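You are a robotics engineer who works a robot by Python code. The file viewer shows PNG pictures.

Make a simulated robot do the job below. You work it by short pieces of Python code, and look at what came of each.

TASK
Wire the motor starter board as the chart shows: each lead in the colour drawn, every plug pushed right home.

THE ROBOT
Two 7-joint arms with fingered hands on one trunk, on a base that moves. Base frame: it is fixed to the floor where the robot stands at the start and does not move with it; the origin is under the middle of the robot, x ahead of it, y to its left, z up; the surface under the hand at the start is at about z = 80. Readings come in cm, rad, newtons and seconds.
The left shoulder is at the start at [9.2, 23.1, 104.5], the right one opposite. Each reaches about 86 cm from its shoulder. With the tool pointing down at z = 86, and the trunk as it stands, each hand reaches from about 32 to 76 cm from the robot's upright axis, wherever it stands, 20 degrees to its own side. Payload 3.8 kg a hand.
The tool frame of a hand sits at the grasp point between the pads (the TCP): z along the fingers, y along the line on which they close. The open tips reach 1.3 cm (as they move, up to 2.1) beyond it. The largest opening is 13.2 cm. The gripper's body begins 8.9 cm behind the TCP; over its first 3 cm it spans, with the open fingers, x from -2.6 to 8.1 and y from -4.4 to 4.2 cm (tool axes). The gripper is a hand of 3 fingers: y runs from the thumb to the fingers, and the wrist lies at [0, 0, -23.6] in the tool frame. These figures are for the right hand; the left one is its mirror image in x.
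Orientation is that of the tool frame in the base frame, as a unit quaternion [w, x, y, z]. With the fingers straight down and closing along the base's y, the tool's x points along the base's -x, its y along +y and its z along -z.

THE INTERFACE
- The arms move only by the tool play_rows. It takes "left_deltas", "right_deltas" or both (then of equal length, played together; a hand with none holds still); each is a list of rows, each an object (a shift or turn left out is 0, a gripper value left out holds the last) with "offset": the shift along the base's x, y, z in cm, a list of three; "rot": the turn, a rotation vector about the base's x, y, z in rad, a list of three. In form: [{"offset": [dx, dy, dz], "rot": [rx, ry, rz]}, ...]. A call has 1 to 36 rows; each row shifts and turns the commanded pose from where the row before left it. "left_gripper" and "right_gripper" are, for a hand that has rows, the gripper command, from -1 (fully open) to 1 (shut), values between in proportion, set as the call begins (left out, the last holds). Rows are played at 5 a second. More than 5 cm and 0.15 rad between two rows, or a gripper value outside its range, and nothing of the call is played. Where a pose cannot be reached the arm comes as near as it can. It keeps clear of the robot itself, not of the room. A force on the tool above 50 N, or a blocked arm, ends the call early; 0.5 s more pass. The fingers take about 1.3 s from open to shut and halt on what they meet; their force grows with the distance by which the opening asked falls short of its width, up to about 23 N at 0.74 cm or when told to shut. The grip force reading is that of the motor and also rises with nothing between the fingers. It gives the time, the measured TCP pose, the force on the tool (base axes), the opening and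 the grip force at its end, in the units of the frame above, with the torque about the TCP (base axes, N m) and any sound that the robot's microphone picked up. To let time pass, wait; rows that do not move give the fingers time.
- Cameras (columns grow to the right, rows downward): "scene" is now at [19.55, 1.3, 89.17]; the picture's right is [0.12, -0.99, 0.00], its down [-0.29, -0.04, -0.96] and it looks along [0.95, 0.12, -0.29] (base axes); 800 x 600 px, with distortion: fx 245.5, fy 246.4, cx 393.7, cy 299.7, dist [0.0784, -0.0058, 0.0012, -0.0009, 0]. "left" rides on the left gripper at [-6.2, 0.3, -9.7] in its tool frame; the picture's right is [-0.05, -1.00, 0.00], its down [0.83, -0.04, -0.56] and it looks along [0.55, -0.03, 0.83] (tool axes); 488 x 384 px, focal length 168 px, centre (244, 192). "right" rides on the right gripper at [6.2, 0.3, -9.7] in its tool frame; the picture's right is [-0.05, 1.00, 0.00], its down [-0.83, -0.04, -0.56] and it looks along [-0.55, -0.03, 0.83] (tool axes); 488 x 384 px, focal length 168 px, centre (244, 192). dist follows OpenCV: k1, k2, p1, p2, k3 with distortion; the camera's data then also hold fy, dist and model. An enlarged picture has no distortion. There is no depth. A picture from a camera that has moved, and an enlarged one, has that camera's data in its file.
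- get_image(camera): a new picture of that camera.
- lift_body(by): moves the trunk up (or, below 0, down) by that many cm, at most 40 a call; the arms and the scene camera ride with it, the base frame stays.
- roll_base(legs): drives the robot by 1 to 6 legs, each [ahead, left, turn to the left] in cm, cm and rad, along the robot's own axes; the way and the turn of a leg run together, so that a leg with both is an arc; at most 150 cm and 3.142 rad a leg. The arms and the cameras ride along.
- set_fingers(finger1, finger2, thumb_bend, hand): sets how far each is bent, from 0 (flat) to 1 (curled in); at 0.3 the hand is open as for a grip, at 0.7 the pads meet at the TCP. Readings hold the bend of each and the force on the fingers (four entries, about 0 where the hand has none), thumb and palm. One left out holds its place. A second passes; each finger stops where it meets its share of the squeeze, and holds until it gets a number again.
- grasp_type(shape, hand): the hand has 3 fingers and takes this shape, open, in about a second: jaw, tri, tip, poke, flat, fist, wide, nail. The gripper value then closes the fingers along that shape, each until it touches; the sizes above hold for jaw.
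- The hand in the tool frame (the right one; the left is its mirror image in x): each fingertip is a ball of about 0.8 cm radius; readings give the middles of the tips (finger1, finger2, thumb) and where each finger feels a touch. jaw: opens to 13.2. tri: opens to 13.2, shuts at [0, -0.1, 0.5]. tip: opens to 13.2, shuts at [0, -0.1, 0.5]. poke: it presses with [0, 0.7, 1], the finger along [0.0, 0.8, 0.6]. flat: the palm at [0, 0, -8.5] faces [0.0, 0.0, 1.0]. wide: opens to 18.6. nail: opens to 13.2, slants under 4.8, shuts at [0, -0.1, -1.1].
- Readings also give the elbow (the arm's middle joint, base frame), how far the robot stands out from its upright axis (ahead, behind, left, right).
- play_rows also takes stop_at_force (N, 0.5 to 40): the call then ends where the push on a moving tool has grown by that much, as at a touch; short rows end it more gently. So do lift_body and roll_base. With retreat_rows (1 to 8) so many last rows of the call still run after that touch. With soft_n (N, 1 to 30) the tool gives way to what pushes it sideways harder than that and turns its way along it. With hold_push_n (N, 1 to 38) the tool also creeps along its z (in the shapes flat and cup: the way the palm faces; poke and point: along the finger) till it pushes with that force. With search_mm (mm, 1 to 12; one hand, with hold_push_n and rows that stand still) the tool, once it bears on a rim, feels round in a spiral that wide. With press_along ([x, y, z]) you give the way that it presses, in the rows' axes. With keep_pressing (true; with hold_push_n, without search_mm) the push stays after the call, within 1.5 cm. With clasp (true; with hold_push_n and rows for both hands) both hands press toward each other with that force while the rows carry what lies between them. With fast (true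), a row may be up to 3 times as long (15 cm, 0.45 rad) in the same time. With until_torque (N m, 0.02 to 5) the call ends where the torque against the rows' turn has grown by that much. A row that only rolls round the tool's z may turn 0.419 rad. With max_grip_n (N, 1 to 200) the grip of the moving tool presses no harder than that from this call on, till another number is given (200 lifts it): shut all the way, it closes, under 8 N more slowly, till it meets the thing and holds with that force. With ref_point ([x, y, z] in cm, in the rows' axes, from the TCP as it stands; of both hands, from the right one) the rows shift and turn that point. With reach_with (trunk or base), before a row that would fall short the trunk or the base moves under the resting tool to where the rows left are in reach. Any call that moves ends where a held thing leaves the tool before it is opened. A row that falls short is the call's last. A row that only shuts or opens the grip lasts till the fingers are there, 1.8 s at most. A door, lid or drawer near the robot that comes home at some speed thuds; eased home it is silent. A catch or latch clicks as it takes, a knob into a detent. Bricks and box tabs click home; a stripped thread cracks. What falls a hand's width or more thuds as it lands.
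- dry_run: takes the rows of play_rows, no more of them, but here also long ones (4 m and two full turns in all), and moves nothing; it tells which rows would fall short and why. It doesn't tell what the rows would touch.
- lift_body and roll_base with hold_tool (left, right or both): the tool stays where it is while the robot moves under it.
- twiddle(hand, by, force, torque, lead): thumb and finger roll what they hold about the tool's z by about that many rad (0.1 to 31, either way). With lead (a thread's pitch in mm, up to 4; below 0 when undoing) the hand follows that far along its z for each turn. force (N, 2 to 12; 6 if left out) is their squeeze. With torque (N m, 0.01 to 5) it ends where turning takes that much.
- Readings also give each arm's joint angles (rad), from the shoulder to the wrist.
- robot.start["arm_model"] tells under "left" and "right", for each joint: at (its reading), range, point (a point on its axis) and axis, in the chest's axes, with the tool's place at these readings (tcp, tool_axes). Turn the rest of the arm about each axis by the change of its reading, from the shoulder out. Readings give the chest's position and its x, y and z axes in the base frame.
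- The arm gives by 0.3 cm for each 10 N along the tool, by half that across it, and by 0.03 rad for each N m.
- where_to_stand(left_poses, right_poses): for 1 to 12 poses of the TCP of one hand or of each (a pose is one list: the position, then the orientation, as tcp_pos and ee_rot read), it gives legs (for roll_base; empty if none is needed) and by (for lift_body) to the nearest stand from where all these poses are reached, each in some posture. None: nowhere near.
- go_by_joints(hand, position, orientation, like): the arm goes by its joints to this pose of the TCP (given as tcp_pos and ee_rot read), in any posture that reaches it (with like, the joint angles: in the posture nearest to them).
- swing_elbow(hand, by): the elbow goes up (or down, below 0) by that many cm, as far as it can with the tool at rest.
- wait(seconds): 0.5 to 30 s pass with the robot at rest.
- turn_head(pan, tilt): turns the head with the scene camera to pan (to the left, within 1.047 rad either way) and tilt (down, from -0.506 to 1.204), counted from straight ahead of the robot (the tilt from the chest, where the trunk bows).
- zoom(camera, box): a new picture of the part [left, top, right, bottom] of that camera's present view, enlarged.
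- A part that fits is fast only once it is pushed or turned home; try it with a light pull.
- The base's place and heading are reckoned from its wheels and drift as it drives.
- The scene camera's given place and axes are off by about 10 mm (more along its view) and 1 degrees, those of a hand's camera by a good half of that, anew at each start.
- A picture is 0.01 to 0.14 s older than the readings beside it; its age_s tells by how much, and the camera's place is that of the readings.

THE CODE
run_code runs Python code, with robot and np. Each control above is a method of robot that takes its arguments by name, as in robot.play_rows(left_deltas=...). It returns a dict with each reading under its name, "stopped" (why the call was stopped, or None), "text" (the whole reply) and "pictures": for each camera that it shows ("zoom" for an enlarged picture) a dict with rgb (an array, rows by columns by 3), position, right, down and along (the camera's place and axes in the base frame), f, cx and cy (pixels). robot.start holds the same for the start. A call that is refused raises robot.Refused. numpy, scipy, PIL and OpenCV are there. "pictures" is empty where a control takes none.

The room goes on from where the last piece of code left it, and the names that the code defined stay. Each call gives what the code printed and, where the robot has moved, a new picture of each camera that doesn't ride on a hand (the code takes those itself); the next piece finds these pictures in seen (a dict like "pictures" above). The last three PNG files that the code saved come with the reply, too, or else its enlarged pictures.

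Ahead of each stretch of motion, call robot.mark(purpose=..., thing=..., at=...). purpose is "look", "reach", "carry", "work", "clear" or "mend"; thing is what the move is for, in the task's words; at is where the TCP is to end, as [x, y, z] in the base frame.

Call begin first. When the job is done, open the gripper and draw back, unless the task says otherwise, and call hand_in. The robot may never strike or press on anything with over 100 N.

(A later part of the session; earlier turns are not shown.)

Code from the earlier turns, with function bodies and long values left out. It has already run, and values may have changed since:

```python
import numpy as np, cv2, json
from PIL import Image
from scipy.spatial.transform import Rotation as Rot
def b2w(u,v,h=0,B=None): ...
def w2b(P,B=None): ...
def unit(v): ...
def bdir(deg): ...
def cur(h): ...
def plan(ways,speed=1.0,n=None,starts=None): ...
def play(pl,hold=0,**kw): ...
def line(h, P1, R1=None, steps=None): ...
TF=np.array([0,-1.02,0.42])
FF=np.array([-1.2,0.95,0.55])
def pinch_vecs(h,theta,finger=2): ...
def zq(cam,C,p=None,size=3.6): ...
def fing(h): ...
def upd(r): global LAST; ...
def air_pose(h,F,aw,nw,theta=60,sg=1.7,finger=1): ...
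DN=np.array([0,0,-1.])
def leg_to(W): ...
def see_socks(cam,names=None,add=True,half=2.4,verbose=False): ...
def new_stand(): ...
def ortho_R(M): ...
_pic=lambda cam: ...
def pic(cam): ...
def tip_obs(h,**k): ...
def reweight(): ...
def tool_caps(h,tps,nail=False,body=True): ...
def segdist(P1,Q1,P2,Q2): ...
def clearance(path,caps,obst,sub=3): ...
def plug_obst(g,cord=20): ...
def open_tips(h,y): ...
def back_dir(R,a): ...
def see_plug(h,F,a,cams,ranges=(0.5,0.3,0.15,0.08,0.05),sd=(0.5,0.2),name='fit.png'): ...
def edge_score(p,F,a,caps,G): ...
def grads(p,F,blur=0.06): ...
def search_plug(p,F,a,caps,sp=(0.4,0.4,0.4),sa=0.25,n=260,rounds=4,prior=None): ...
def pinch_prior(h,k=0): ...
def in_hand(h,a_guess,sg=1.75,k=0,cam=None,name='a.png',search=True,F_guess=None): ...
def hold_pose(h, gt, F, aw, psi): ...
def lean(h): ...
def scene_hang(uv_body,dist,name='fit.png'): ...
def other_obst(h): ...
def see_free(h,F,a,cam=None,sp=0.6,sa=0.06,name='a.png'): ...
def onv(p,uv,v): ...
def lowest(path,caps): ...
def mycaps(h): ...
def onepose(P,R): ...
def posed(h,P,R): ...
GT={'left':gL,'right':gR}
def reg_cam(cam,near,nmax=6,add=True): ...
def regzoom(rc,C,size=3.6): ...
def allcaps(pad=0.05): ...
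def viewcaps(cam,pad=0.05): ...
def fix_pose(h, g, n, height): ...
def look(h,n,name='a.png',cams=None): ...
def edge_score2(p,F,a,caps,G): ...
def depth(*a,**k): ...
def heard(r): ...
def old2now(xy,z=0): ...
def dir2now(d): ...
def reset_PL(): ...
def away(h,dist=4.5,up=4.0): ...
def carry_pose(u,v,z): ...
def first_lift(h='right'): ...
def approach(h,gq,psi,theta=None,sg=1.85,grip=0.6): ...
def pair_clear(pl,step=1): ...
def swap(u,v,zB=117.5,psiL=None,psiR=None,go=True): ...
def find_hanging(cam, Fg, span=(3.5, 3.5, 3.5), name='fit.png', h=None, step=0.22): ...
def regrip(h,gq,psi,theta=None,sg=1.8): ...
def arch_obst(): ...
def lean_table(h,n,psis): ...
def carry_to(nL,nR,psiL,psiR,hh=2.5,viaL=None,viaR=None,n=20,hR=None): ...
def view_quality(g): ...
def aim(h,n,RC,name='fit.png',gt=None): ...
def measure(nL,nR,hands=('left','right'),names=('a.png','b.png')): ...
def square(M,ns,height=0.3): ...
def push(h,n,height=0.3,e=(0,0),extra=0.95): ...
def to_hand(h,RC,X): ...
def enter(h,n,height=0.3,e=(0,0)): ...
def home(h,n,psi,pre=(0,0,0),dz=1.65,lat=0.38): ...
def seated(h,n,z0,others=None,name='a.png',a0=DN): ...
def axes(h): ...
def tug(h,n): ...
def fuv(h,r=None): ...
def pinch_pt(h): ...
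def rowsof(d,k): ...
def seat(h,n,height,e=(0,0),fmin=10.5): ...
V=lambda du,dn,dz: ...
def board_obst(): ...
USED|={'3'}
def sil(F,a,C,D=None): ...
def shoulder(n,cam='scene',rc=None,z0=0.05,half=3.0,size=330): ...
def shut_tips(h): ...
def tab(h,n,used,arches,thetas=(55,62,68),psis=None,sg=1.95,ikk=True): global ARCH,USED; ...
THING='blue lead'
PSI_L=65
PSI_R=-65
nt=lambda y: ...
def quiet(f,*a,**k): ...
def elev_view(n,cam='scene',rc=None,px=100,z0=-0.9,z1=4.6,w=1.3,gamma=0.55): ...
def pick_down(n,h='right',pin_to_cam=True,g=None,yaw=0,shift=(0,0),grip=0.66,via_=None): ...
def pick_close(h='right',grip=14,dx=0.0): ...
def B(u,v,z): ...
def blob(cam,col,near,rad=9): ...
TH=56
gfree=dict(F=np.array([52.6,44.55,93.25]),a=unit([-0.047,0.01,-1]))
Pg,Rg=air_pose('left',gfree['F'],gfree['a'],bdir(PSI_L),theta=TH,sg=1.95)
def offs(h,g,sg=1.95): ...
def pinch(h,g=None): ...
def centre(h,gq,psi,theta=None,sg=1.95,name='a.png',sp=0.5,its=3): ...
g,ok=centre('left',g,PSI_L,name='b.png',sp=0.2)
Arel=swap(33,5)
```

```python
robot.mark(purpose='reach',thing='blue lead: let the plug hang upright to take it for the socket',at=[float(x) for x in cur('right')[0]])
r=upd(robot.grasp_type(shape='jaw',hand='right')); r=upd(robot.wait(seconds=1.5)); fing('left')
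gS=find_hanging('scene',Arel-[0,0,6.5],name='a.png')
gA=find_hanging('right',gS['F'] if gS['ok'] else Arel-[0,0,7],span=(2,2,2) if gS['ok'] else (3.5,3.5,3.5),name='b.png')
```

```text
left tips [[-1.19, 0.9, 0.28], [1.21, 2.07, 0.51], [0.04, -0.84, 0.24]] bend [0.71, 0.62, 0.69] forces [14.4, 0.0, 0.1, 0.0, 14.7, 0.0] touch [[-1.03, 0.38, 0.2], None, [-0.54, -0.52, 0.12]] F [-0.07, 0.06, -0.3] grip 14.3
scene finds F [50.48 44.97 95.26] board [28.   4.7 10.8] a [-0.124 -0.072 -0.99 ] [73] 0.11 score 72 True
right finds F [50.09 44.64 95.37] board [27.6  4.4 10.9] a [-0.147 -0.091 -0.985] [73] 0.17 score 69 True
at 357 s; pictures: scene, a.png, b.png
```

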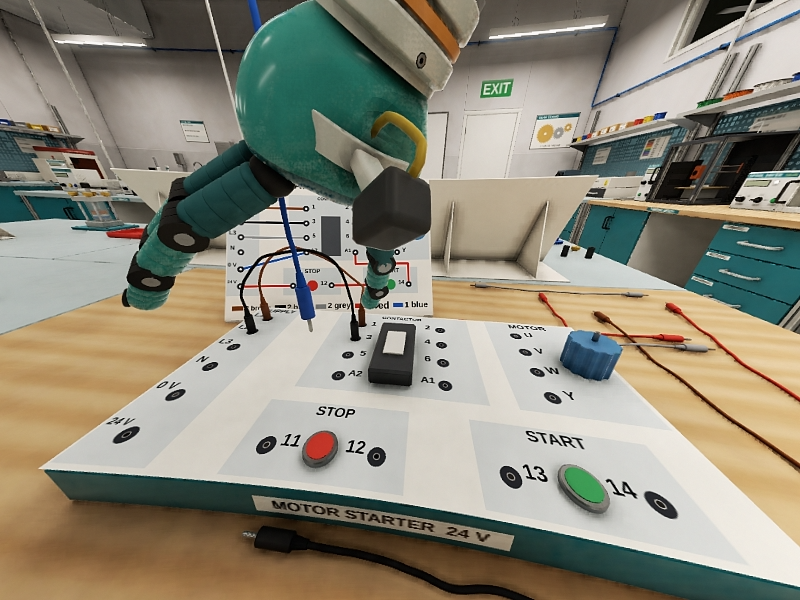

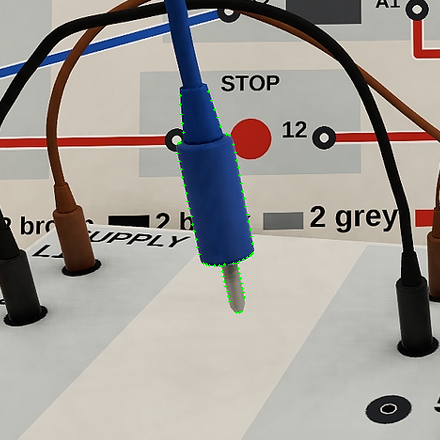

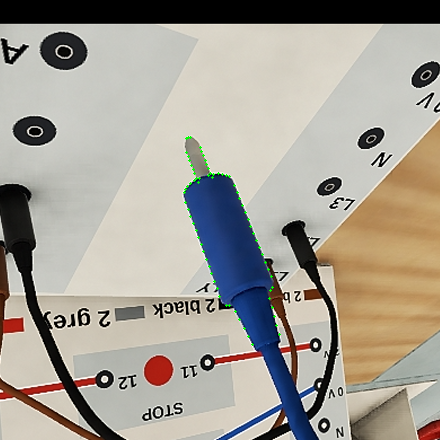

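```python
r=regrip('right',gA,PSI_R,theta=55,sg=1.95)
g,ok=centre('right',gA,PSI_R,theta=55,name='b.png',sp=0.4); print(ok)
if ok:
    pinch('right'); gi=in_hand('right',g['a'],sg=1.95); GT['right']=gi['t']
```

```text
((1.18, {'row': np.float64(0.0), 'cap': 10, 'ob': 0}), (7.67, {'row': np.float64(4.0), 'cap': 16, 'ob': 5}), (7.48, {'row': np.float64(4.0), 'cap': 10, 'ob': 2}))
right at [50.74 44.76 97.69] off [-0.14 -0.03 -0.22] ang 0.38 F [-0.31, -0.07, 0.13] q [ 1.62  0.61 -1.24  1.86  1.46 -1.13 -0.55]
right sees F [51.25 44.46 94.07] a [-0.127 -0.125 -0.984] tool [ 0.89 -1.67  3.36] [ 0.457 -0.379  0.804] [70] 0.09 score 70
off (a,n,u) [ 1.09 -0.82 -1.07] angle 2.5
right at [51.78 44.69 96.43] off [-0.21 -0.01 -0.2 ] ang 0.25 F [0.19, -0.19, -0.23] q [ 1.63  0.58 -1.27  1.82  1.44 -1.14 -0.58]
right sees F [51.46 44.43 94.06] a [-0.12  -0.123 -0.985] tool [ 1.37 -0.69  2.11] [ 0.459 -0.337  0.822] [71] 0.12 score 71
off (a,n,u) [-0.04 -0.11 -0.13] angle 0.5
True
right tips [[1.26, 0.93, 0.15], [-1.21, 2.09, 0.55], [0.01, -1.06, 0.46]] bend [0.71, 0.62, 0.7] forces [18.7, 0.0, 0.1, 0.1, 18.0, 0.1] touch [[0.79, 0.49, 0.12], None, [0.27, -0.41, 0.48]] F [0.12, -0.13, 0.01] grip 18.2
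right in hand: F [51.25 44.73 94.22] a [-0.214 -0.075 -0.974] tool [ 1.42 -0.28  2.04] [ 0.523 -0.253  0.814] [58] 0.19 s -1.87 off [ 0.24 -0.2  -0.21] a.u -0.04 theta 54
at 364 s; pictures: scene, b.png, a.png
```

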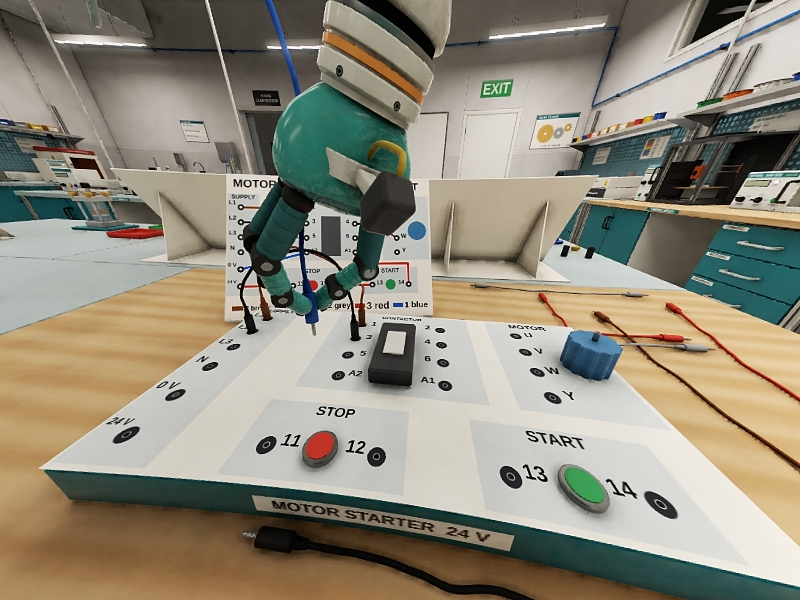

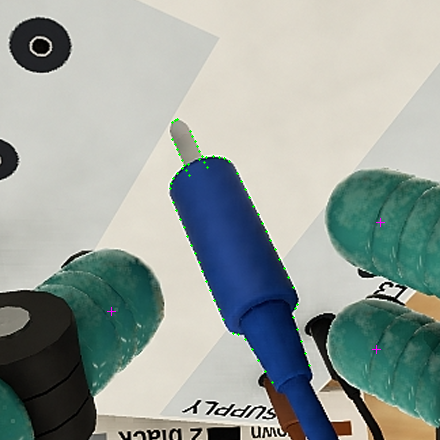

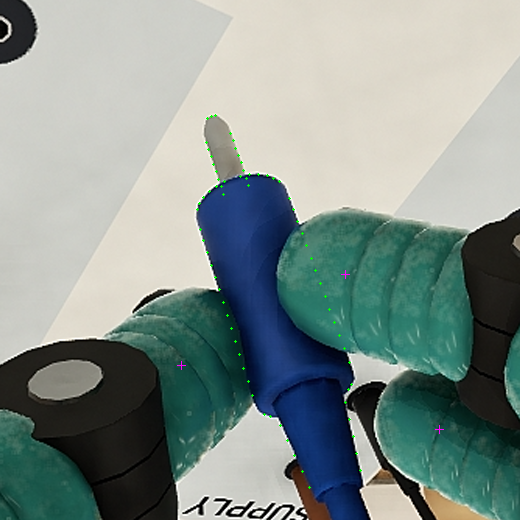

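```python
print(FF,TF)
lean_table('left','0V',(65,80)); lean_table('right','A2',(-70,-80,-90))
r=carry_to('0V','A2',70,-82)
M=measure('0V','A2')
```

```text
[-1.2   0.95  0.55] [ 0.   -1.02  0.42]
left 0V 65 shut (9.89, {'row': np.float64(0.0), 'cap': 11, 'ob': 29}) open 9.35 arches 10.22 joint margin 0.43
left 0V 80 shut (9.16, {'row': np.float64(0.0), 'cap': 13, 'ob': 33}) open 8.6 arches 9.34 joint margin 0.55
right A2 -70 shut (0.39, {'row': np.float64(0.0), 'cap': 11, 'ob': 38}) open 0.66 arches 5.61 joint margin 0.73
right A2 -80 shut (0.62, {'row': np.float64(0.0), 'cap': 11, 'ob': 38}) open 0.82 arches 5.08 joint margin 0.81
right A2 -90 shut (0.93, {'row': np.float64(0.0), 'cap': 11, 'ob': 38}) open 1.11 arches 4.59 joint margin 0.9
(7.5, 0) [24. 23. 22. 21. 20. 19. 19. 18. 18. 17. 17. 17. 17. 18. 18. 18. 18. 18.
 17. 17. 17.] every row is in reach {'left': (9.97, 10.08), 'right': (2.96, 5.1)}
left at [53.63 60.39 89.47] off [ 0.02  0.11 -0.05] ang 0.22 F [0.13, -0.29, 0.0] q [ 0.79  1.57 -0.91  2.06 -1.31  0.79  1.38]
right at [54.66 43.51 89.34] off [-0.3   0.05 -0.13] ang 0.21 F [0.13, 0.11, 0.23] q [ 1.4   0.61 -1.3   1.72  1.38 -0.86 -1.17]
left tips [[-1.13, -0.37, -0.37], [1.21, 2.07, 0.51], [0.09, -1.05, 0.44]] bend [0.77, 0.62, 0.7] forces [0.1, 0.0, 0.1, 0.0, 0.0, 0.0] touch None F [0.13, -0.29, 0.0] grip 0.0
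right tips [[1.17, 1.02, 0.14], [-1.21, 2.09, 0.55], [-0.03, -0.8, 0.41]] bend [0.7, 0.62, 0.7] forces [17.0, 0.0, 0.1, 0.1, 16.8, 0.0] touch [[0.83, 0.67, 0.24], None, [0.15, -0.28, 0.56]] F [0.13, 0.11, 0.23] grip 16.5
 reg scene ['0V', 'A2', '5', '24V'] dx [ 0.01 -0.01  0.01] [-0.   -0.02 -0.  ] e 0.001
 reg left ['24V', 'N', 'L3', '11'] dx [ 0.1  -0.02 -0.01] [-0.04 -0.03  0.05] e 0.001
 reg right ['A2', '5', '11', '0V'] dx [-0.01 -0.05  0.02] [-0.2   0.06 -0.04] e 0.003
left 0V tip-hole [-0.27 -0.22  1.08] tilt 6.4 [-0.094 -0.059] ['scene', 'left', 'right'] [(10, 0.011), (1, 0.005), (19, 0.016)] True tool [-1.49 -0.52  2.12] [-0.485 -0.153  0.861]
right A2 tip-hole [-0.05  0.11  1.13] tilt 2.9 [ 0.045 -0.025] ['scene', 'right'] [(28, 0.003), (29, 0.004)] True tool [ 1.38 -0.24  1.96] [ 0.511 -0.304  0.804]
at 376 s; pictures: scene, a.png, b.png
```

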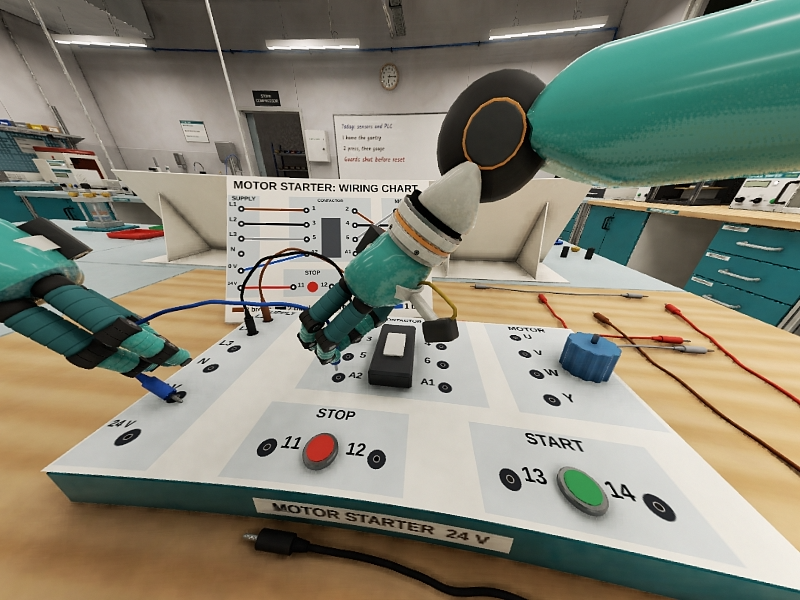

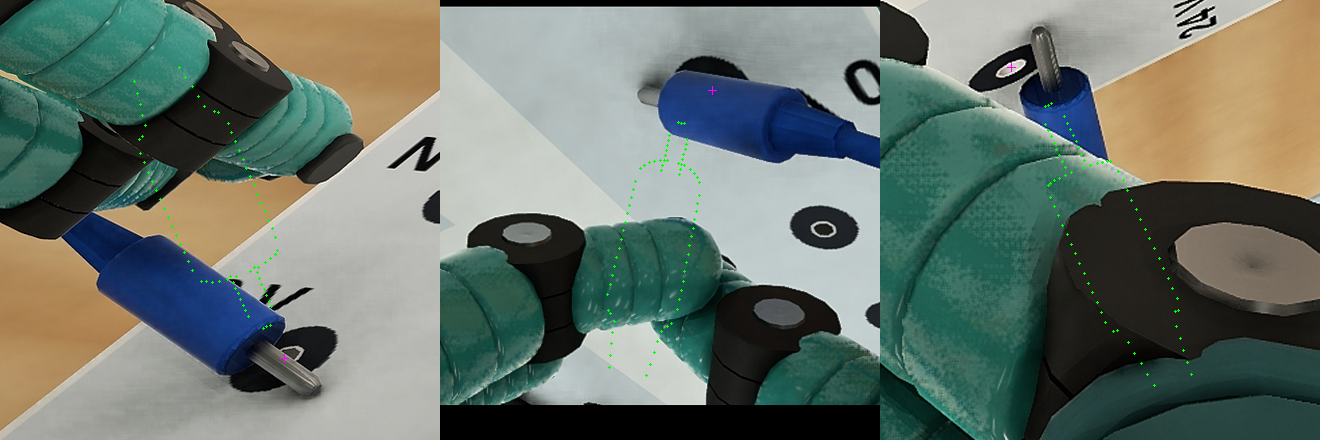

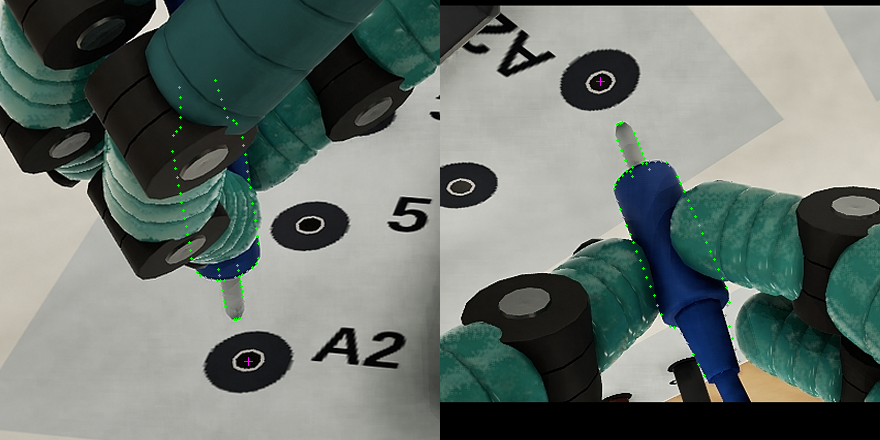

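```python
def seat(h,n,height,e=(0,0),fmin=10.0,kn=0.025,ku=0.035):
    pic(h); uw,nw=axes(h); c0=pinch_pt(h); k=h+'_deltas'; V=lambda du,dn,dz: uw*du+nw*dn+[0,0,-dz]
    robot.mark(purpose='work',thing=f'{THING}: plug into {n}',at=[float(x) for x in cur(h)[0]-[0,0,height+1.4]])
    def rep(tag,r):
        pic(h); d=pinch_pt(h)-c0; f=fuv(h,r); print(h,n,tag,'pinch moved',np.round([d@uw,d@nw],2),'gap~',round(height+1.37+d[2],2),'F',f.round(1),r['stopped'],heard(r),r[h+'_finger forces'][::4],'off',round(touch_off(h,r),2)); return f
    d0=max(height-0.2,0.05)
    rows=rowsof([-e[0],-e[1],-d0],2)+rowsof([0,0,-(height+0.62-d0)],4)+rowsof(V(-0.07,0.02,0.38),2)+[{}]*2
    r=upd(robot.play_rows(**{k:rows},stop_at_force=6.5)); f=rep('entry',r)
    if r['stopped']: return False
    fb=lambda f:(np.clip(0.10*f[0],-0.15,0.15),np.clip(0.04*f[1],-0.08,0.08))
    b=fb(f); df=max(8.5-f[2],2)
    rows=rowsof(V(-ku*df+b[0],kn*df+b[1],0.095*df),3)+rowsof(V(-0.03,0,0.5),3)+[{}]*2
    r=upd(robot.play_rows(**{k:rows})); f=rep('push',r); snap=any('snap' in x for x in heard(r))
    for it in range(3):
        if (snap and f[2]>fmin) or f[2]>14 or r[h+'_finger forces'][0]<9 or r['stopped']: break
        b=fb(f); r=upd(robot.play_rows(**{k:rowsof(V(-0.03+b[0],0.02+b[1],0.22),2)+[{}]*2})); f=rep('more',r); snap|=any('snap' in x for x in heard(r))
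    return snap
def touch_off(h,r=None):
    # how far the plug sits off the line between the tips, + toward the wrist side
    r=LAST if r is None else r; T=r.get(h+'_touch'); tp=np.array(r[h+'_fingertips'],float)
    if T is None or T[0] is None or T[2] is None: return 9.0
    a,n,u,c=pinch_vecs(h,TH,1); u=unit(tp[0]-tp[2]); n=unit(n-u*(n@u))
    return float(np.mean([unit(np.array(T[k])-tp[k])@n for k in (0,2)])*1.2)
print(touch_off('right'))
r=square(M,{'right':'A2'}); print(touch_off('right'))
RC={'scene':quiet(reg_cam,'scene',['A2'],4),'right':quiet(reg_cam,'right',['A2'],4)}
gA=aim('right','A2',RC,'b.png')
if gA['ok'] and np.linalg.norm(gA['err'][:2])<0.35 and gA['tilt']<4:
    ok=seat('right','A2',gA['err'][2],gA['err'][:2]*0.8,kn=0.015); print(ok); look('right','A2','a.png')
```

```text
-0.3620894846997957
right at [54.95 43.44 88.59] off [-0.13  0.07  0.05] ang 0.41 F [0.4, -0.6, 0.3] q [ 1.38  0.6  -1.29  1.66  1.45 -0.85 -1.25]
-0.3713898143999394
right A2 tip-hole [ 0.08 -0.    0.23] tilt 3.0 [-0.023 -0.047] ['scene', 'right'] [(24, 0.01), (29, 0.006)] True tool [ 1.38 -0.25  2.03] [ 0.555 -0.311  0.772]
right A2 entry pinch moved [0.22 0.13] gap~ 0.62 F [0.1 0.2 3.2] None [] [17.0, 17.0] off -0.21
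right A2 push pinch moved [0.   0.06] gap~ -0.14 F [2.2 1.2 8.3] None ['heard: snap'] [18.6, 15.9] off -0.42
right A2 more pinch moved [0.12 0.05] gap~ -0.22 F [-1.  -0.4 11.5] None [] [17.1, 17.7] off -0.45
True
at 382 s; pictures: scene, b.png, a.png
```

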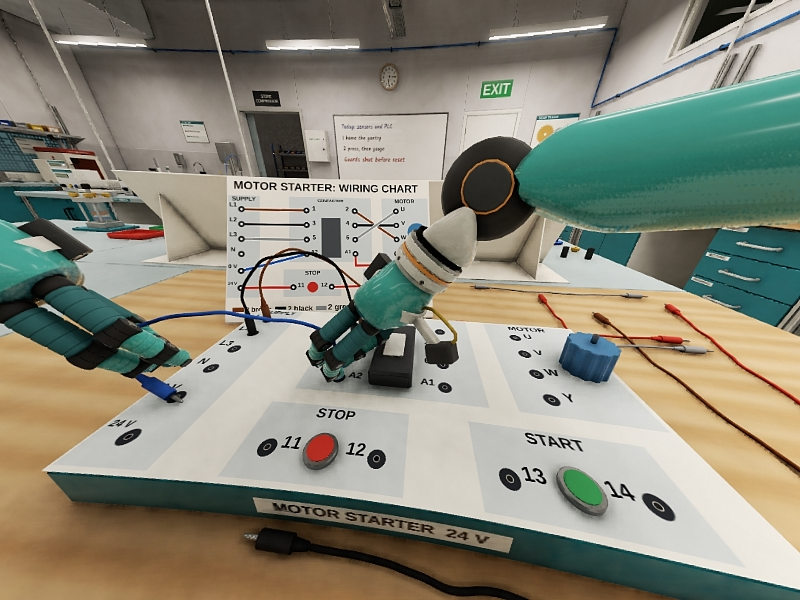

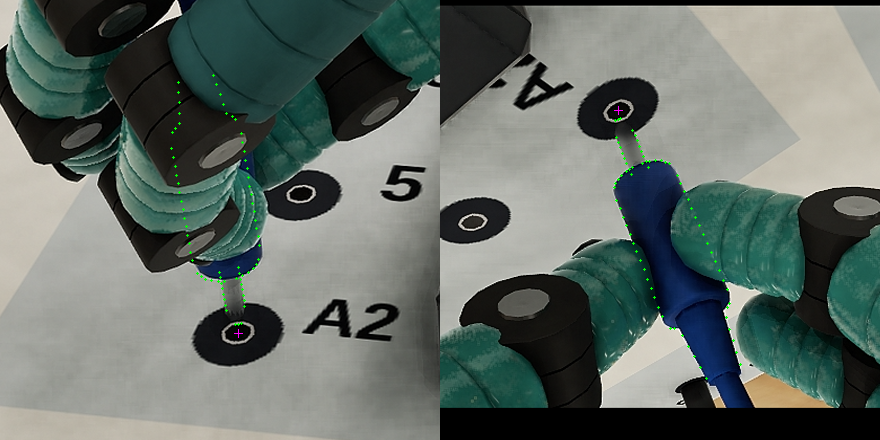

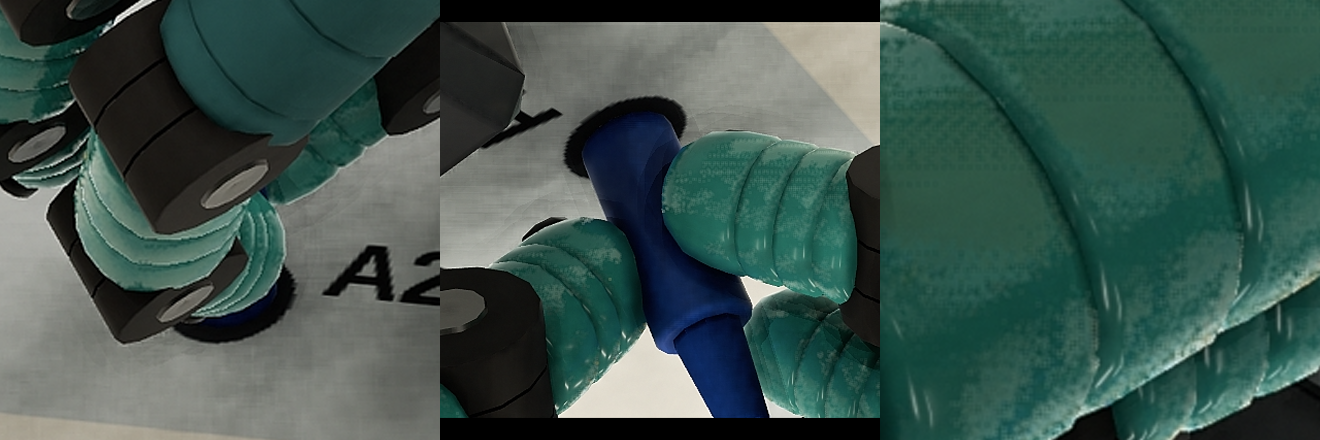

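```python
h='right'; im0=elev_view('A2','right',px=110)
uw,nw=axes(h); V=lambda du,dn,dz: uw*du+nw*dn+[0,0,-dz]
robot.mark(purpose='work',thing='blue lead: light pull on the plug in A2',at=[float(x) for x in cur(h)[0]+[0,0,0.3]])
c0=pinch_pt(h)
r=upd(robot.play_rows(right_deltas=rowsof(V(0.25,-0.3,-1.15),4)+[{}]*2)); pic(h); f=fuv(h); print(f.round(1),(pinch_pt(h)-c0).round(2),heard(r),round(touch_off(h),2))
im1=elev_view('A2','right',px=110)
Image.fromarray(np.hstack([im0,im1])).save('a.png')
```

```text
[-1.2  1.  -1.5] [-0.07  0.07  0.34] [] -0.32
at 383 s; pictures: scene, a.png
```

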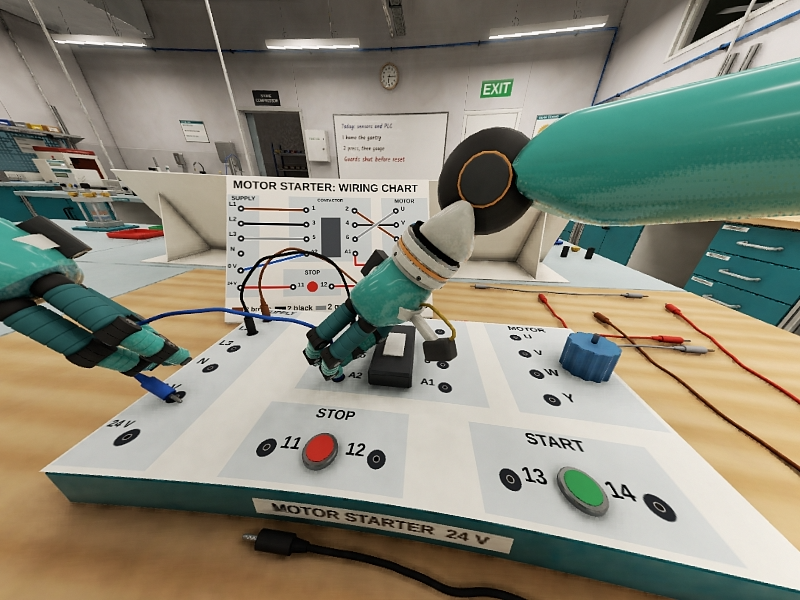

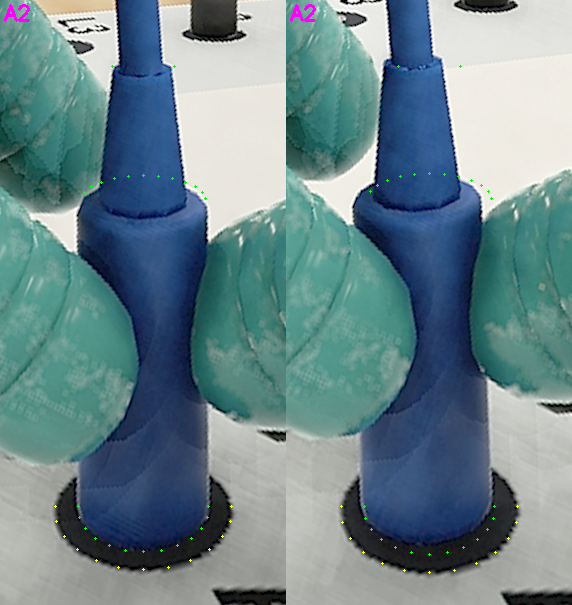

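```python
r=upd(robot.play_rows(right_deltas=rowsof(V(-0.05,0.0,-0.25),2)+[{}]*2)); pic(h); f=fuv(h); print(f.round(1),(pinch_pt(h)-c0).round(2),heard(r),round(touch_off(h),2))
im2=elev_view('A2','right',px=110)
Image.fromarray(np.hstack([im0,im1,im2])).save('a.png')
```

```text
[-0.2  1.6 -3.5] [-0.13  0.24  0.66] [] -0.37
at 384 s; pictures: scene, a.png
```

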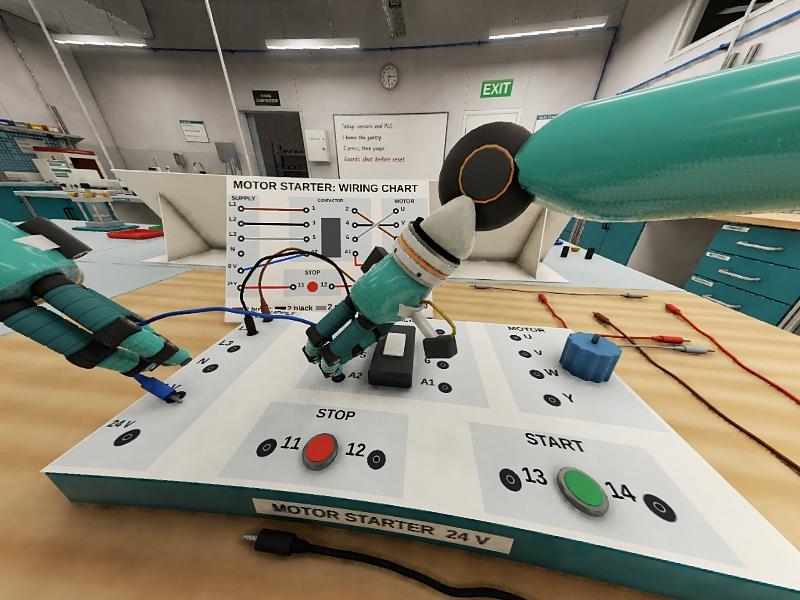

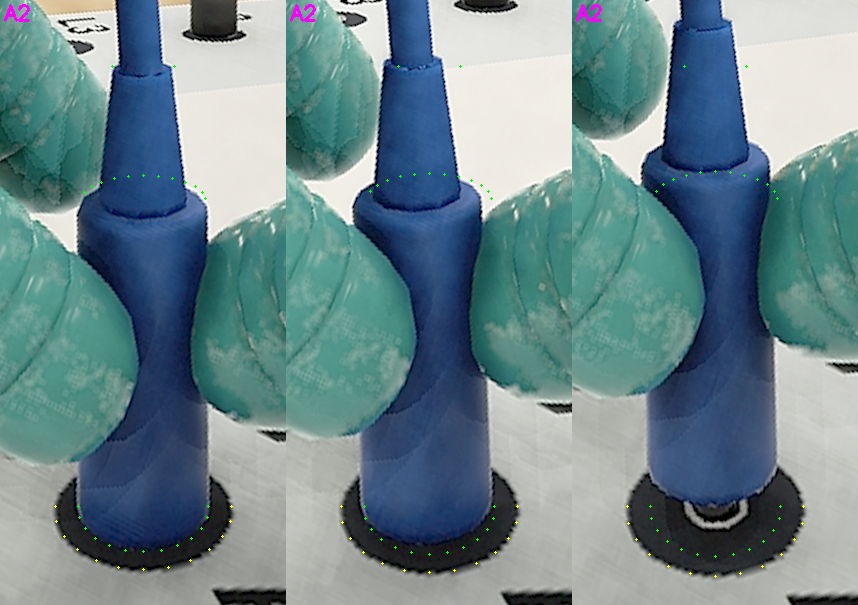

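```python
FF=np.array([-1.2,0.97,0.2]); TF=np.array([0,-0.98,0.43])
h='right'; a,n,u,c=pinch_vecs(h,TH,1); print(a,n,u,c)
robot.mark(purpose='mend',thing='blue lead: the plug in A2, freed by the pull',at=[float(x) for x in cur(h)[0]+V(0,-0.3,0)])
r=upd(robot.play_rows(right_deltas=[{}]+rowsof(V(-0.1,-0.22,0.12),2)+[{}]*2,right_gripper=0.66)); pic(h); fing(h)
g=seated('right','A2',0.45,'0V','b.png')
P,R=cur('right'); Fh=to_hand('right',g['RC'],g['F']); d=Fh-g['a']*1.95-(P+R@c); print('off (a,n,u)',np.round([d@(R@a),d@(R@n),d@(R@u)],2))
g2=see_free('right',Fh,DN,sp=0.2); offs('right',g2)
```

```text
[ 0.51966877 -0.2225019   0.82488622] [ 0.67676453 -0.4820963  -0.55639278] [ 0.52147304  0.84739369 -0.099949  ] [0.636  0.0535 0.3081]
right tips [[1.15, 1.87, 0.52], [-1.14, 1.9, 0.46], [0.02, -1.96, 0.45]] bend [0.63, 0.63, 0.63] forces [0.0, 0.1, 0.1, 0.0, 0.1, 0.1] touch None F [-0.07, 0.16, -0.56] grip 0.0
 reg scene ['A2', '11', '12', 'A1'] dx [-0.   -0.01  0.  ] [-0.01  0.   -0.01] e 0.001
 reg right ['A2', '11', '24V'] dx [ 0.01 -0.03  0.05] [-0.17  0.3   0.  ] e 0.002
 reg left ['24V', 'N', 'L3', '11'] dx [ 0.1  -0.03 -0.02] [-0.08 -0.04  0.05] e 0.002
A2 face-hole [0.03 0.03 0.34] a [-0.016 -0.03  -0.999] tilt 2.0 [19, 54, 0] s 1.75 pinch off axis [ 0.17 -0.   -0.  ]
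off (a,n,u) [-0.06 -0.1   0.17]
right sees F [54.83 43.8  84.74] a [ 0.108  0.168 -0.98 ] tool [ 1.49 -0.33  2.06] [ 0.336 -0.271  0.902] [67] 0.64 score 58
off (a,n,u) [0.07 0.06 0.23] angle 11.8
at 386 s; pictures: scene, b.png, a.png
```

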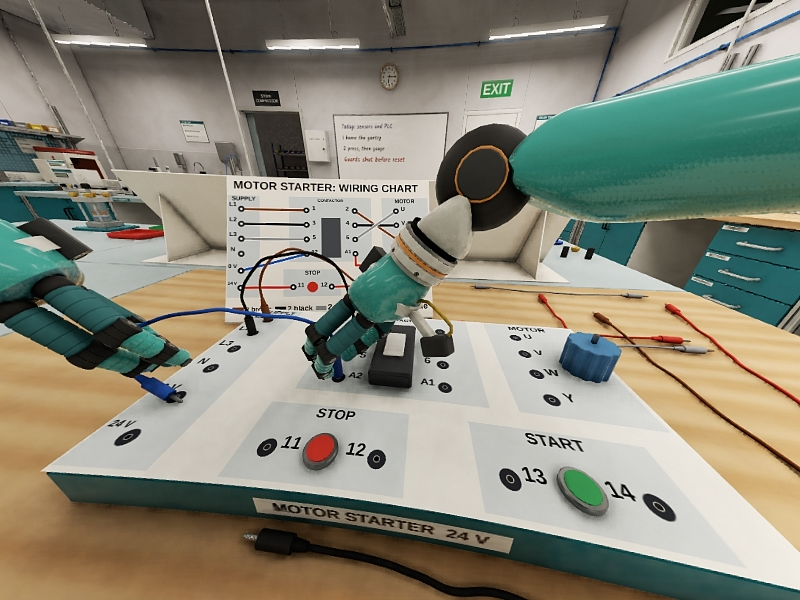

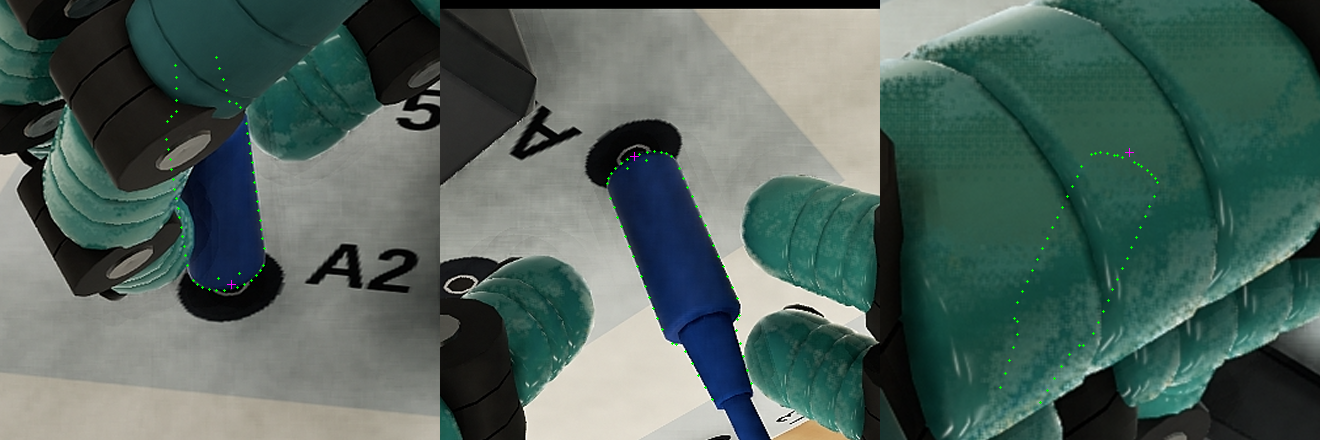

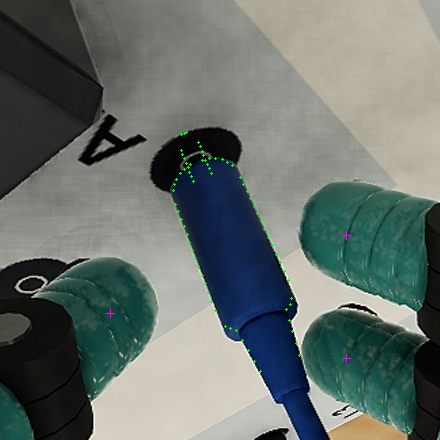

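```python
im3=elev_view('A2','right',px=110)
r=upd(robot.play_rows(right_deltas=rowsof(V(0.1,-0.1,-0.05),1)+[{}]*1)); pinch(h); print(round(touch_off(h),2)); pic(h); c0=pinch_pt(h); f=fuv(h); print(f.round(1))
robot.mark(purpose='mend',thing='blue lead: lift the plug clear of the spring in A2',at=[float(x) for x in cur(h)[0]+[0,0,0.6]])
r=upd(robot.play_rows(right_deltas=rowsof(V(np.clip(0.1*f[0],-0.15,0.15),0.04*f[1],-0.25),2)+[{}]*2)); pic(h); print(fuv(h).round(1),(pinch_pt(h)-c0).round(2),heard(r),round(touch_off(h),2))
im4=elev_view('A2','right',px=110)
r=upd(robot.play_rows(right_deltas=rowsof(V(0,0,-0.4),2)+[{}]*2)); pic(h); print(fuv(h).round(1),(pinch_pt(h)-c0).round(2),heard(r),round(touch_off(h),2))
im5=elev_view('A2','right',px=110)
Image.fromarray(np.hstack([im2,im3,im4,im5])).save('a.png')
```

```text
right tips [[1.21, 1.05, 0.22], [-1.14, 1.9, 0.46], [-0.04, -0.82, 0.48]] bend [0.69, 0.63, 0.7] forces [13.0, 0.0, 0.0, 0.0, 13.9, 0.0] touch [[0.9, 0.6, 0.22], None, [0.41, -0.46, 0.39]] F [-0.41, 0.08, -0.12] grip 13.4
0.2
[ 0.4  0.  -0.1]
[-1.4  0.4 -2.2] [-0.17  0.11  0.32] [] 0.12
[-0.7  0.2  0.2] [-0.12  0.03  0.72] ['heard: pop'] 0.12
at 391 s; pictures: scene, a.png
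```

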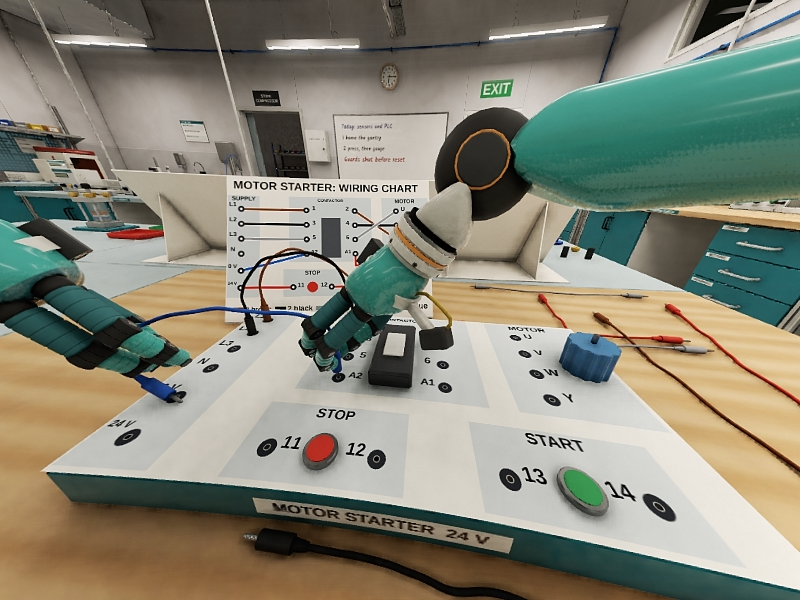

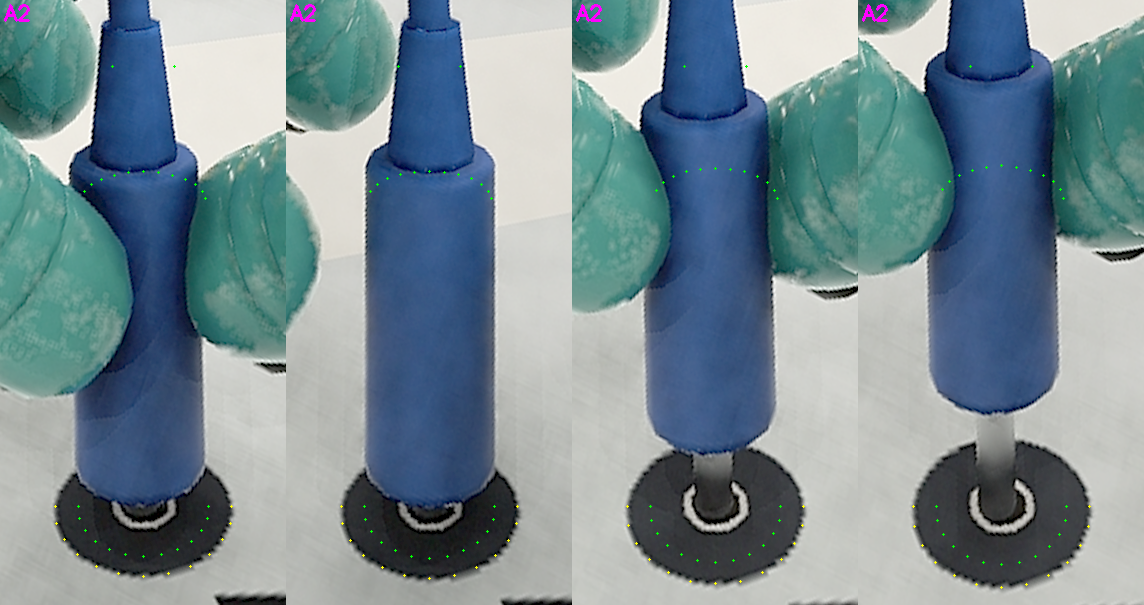

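```python
def press(h,n,gap,fmin=10.0,kn=0.025,ku=0.035):
    # pin already in the mouth
    pic(h); uw,nw=axes(h); c0=pinch_pt(h); k=h+'_deltas'; V=lambda du,dn,dz: uw*du+nw*dn+[0,0,-dz]
    robot.mark(purpose='work',thing=f'{THING}: plug into {n}',at=[float(x) for x in cur(h)[0]-[0,0,gap]])
    def rep(tag,r):
        pic(h); d=pinch_pt(h)-c0; f=fuv(h,r); print(h,n,tag,'pinch moved',np.round([d@uw,d@nw],2),'gap~',round(gap+d[2],2),'F',f.round(1),r['stopped'],heard(r),r[h+'_finger forces'][::4],'off',round(touch_off(h,r),2)); return f
    fb=lambda f:(np.clip(0.10*f[0],-0.15,0.15),np.clip(0.04*f[1],-0.08,0.08))
    f=fuv(h); b=fb(f); df=8.5-f[2]
    rows=rowsof(V(-0.035*2.5+b[0],0.02*2.5+b[1],max(gap-0.58,0)+0.25),3)+rowsof(V(-ku*(df-2.5),kn*(df-2.5),0.095*(df-2.5)),3)+rowsof(V(-0.03,0,min(gap,0.58)-0.08),3)+[{}]*2
    r=upd(robot.play_rows(**{k:rows})); f=rep('push',r); snap=any('snap' in x for x in heard(r))
    for it in range(3):
        if (snap and f[2]>fmin) or f[2]>14 or r[h+'_finger forces'][0]<9 or r['stopped']: break
        b=fb(f); r=upd(robot.play_rows(**{k:rowsof(V(-0.03+b[0],0.02+b[1],0.22),2)+[{}]*2})); f=rep('more',r); snap|=any('snap' in x for x in heard(r))
    return snap
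ok=press('right','A2',1.2); im0=elev_view('A2','right',px=110); Image.fromarray(im0).save('a.png')
```

```text
right A2 push pinch moved [-0.12  0.05] gap~ -0.1 F [ 0.8  0.3 10.3] None ['heard: snap'] [15.6, 14.8] off 0.07
at 393 s; pictures: scene, a.png
```

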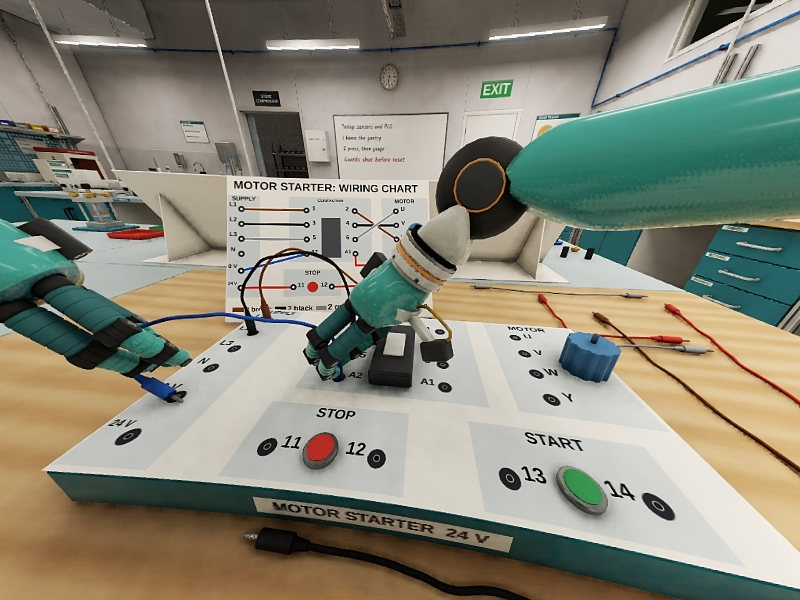

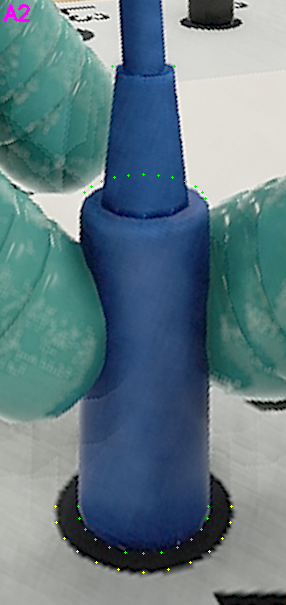

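```python
robot.mark(purpose='work',thing='blue lead: light pull on the plug in A2',at=[float(x) for x in cur(h)[0]+[0,0,0.3]])
c0=pinch_pt(h); ims=[im0]
def foot(n,cam):
    im=elev_view(n,cam,px=110,gamma=1.0); return im
r=upd(robot.play_rows(right_deltas=rowsof(V(0.33,-0.2,-0.95),4)+[{}]*2)); pic(h); f=fuv(h); print(f.round(1),(pinch_pt(h)-c0).round(2),heard(r)); ims.append(elev_view('A2','right',px=110))
for k in range(2):
    if f[2]<-1.8: break
    r=upd(robot.play_rows(right_deltas=rowsof(V(np.clip(0.1*f[0],-0.1,0.1),np.clip(0.04*f[1],-0.06,0.06),-0.15),1)+[{}]*2)); pic(h); f=fuv(h); print(f.round(1),(pinch_pt(h)-c0).round(2),heard(r)); ims.append(elev_view('A2','right',px=110))
Image.fromarray(np.hstack(ims)).save('a.png')
```

```text
[-1.   0.  -5.4] [ 0.07 -0.08  0.16] []
at 394 s; pictures: scene, a.png
```

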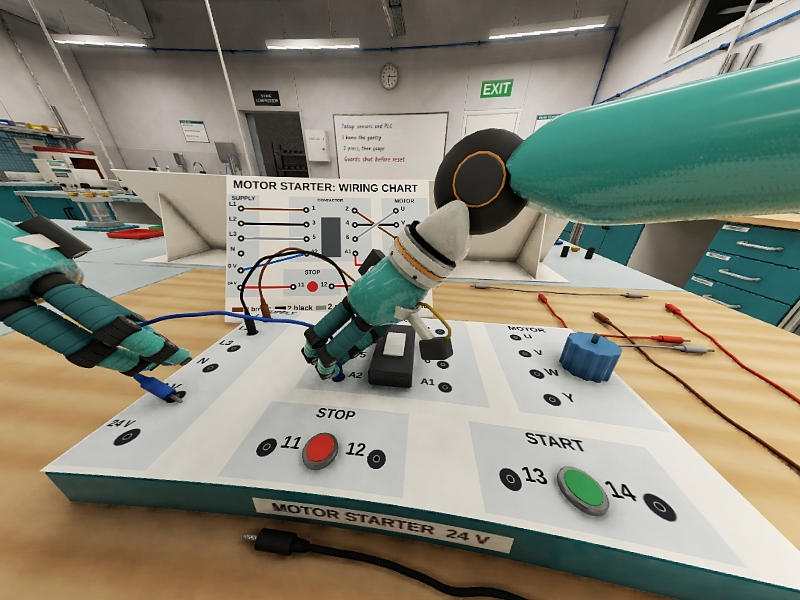

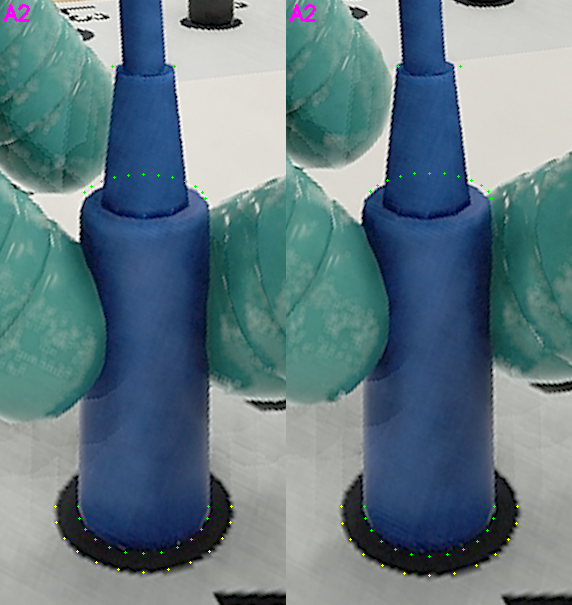

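```python
P,R=cur(h); d=back_dir(R,DN); wr=[(P+d*0.8+[0,0,1.8],R),(P+d*3.5+[0,0,4.5],R)]; pl=plan({'right':wr},n=5)
print(clearance(pl['right'],tool_caps('right',open_tips('right',1.9)),board_obst()))
robot.mark(purpose='clear',thing='blue lead',at=[float(x) for x in wr[-1][0]])
pl={'right':(np.vstack([P,P-[0,0,0.15],pl['right'][0][1:]]),Rot.from_quat(np.vstack([pl['right'][1].as_quat()[:1]]*2+[pl['right'][1].as_quat()[1:]])))}
r=play(pl,hold=1,right_gripper=0.64); fing('right'); print(heard(r))
USED|={'A2'}
Image.fromarray(np.hstack([elev_view(n,px=120) for n in ('A2','3','1','L2','L1')])).save('a.png')
Image.fromarray(np.hstack([np.asarray(pic(c)['rgb']).astype(np.uint8) for c in ('left','right')])).resize((1708,672),Image.LANCZOS).save('b.png')
Z=zq('scene',b2w(42,5,4),size=9); Image.fromarray(np.asarray(Z['rgb']).astype(np.uint8)).save('c.png')
```

```text
(0.46, {'row': np.float64(0.0), 'cap': 11, 'ob': 38})
right at [52.76 41.23 91.58] off [-0.39  0.26  0.13] ang 0.26 F [-0.8, 0.6, 0.5] q [ 1.4   0.71 -1.26  1.81  1.47 -0.89 -1.19]
right tips [[1.18, 2.1, 0.51], [-1.23, 2.03, 0.46], [0.01, -2.07, 0.41]] bend [0.63, 0.63, 0.63] forces [0.1, 0.1, 0.1, 0.0, 0.1, 0.0] touch None F [-0.8, 0.6, 0.5] grip 0.0
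[]
at 396 s; pictures: scene, a.png, b.png, c.png
```

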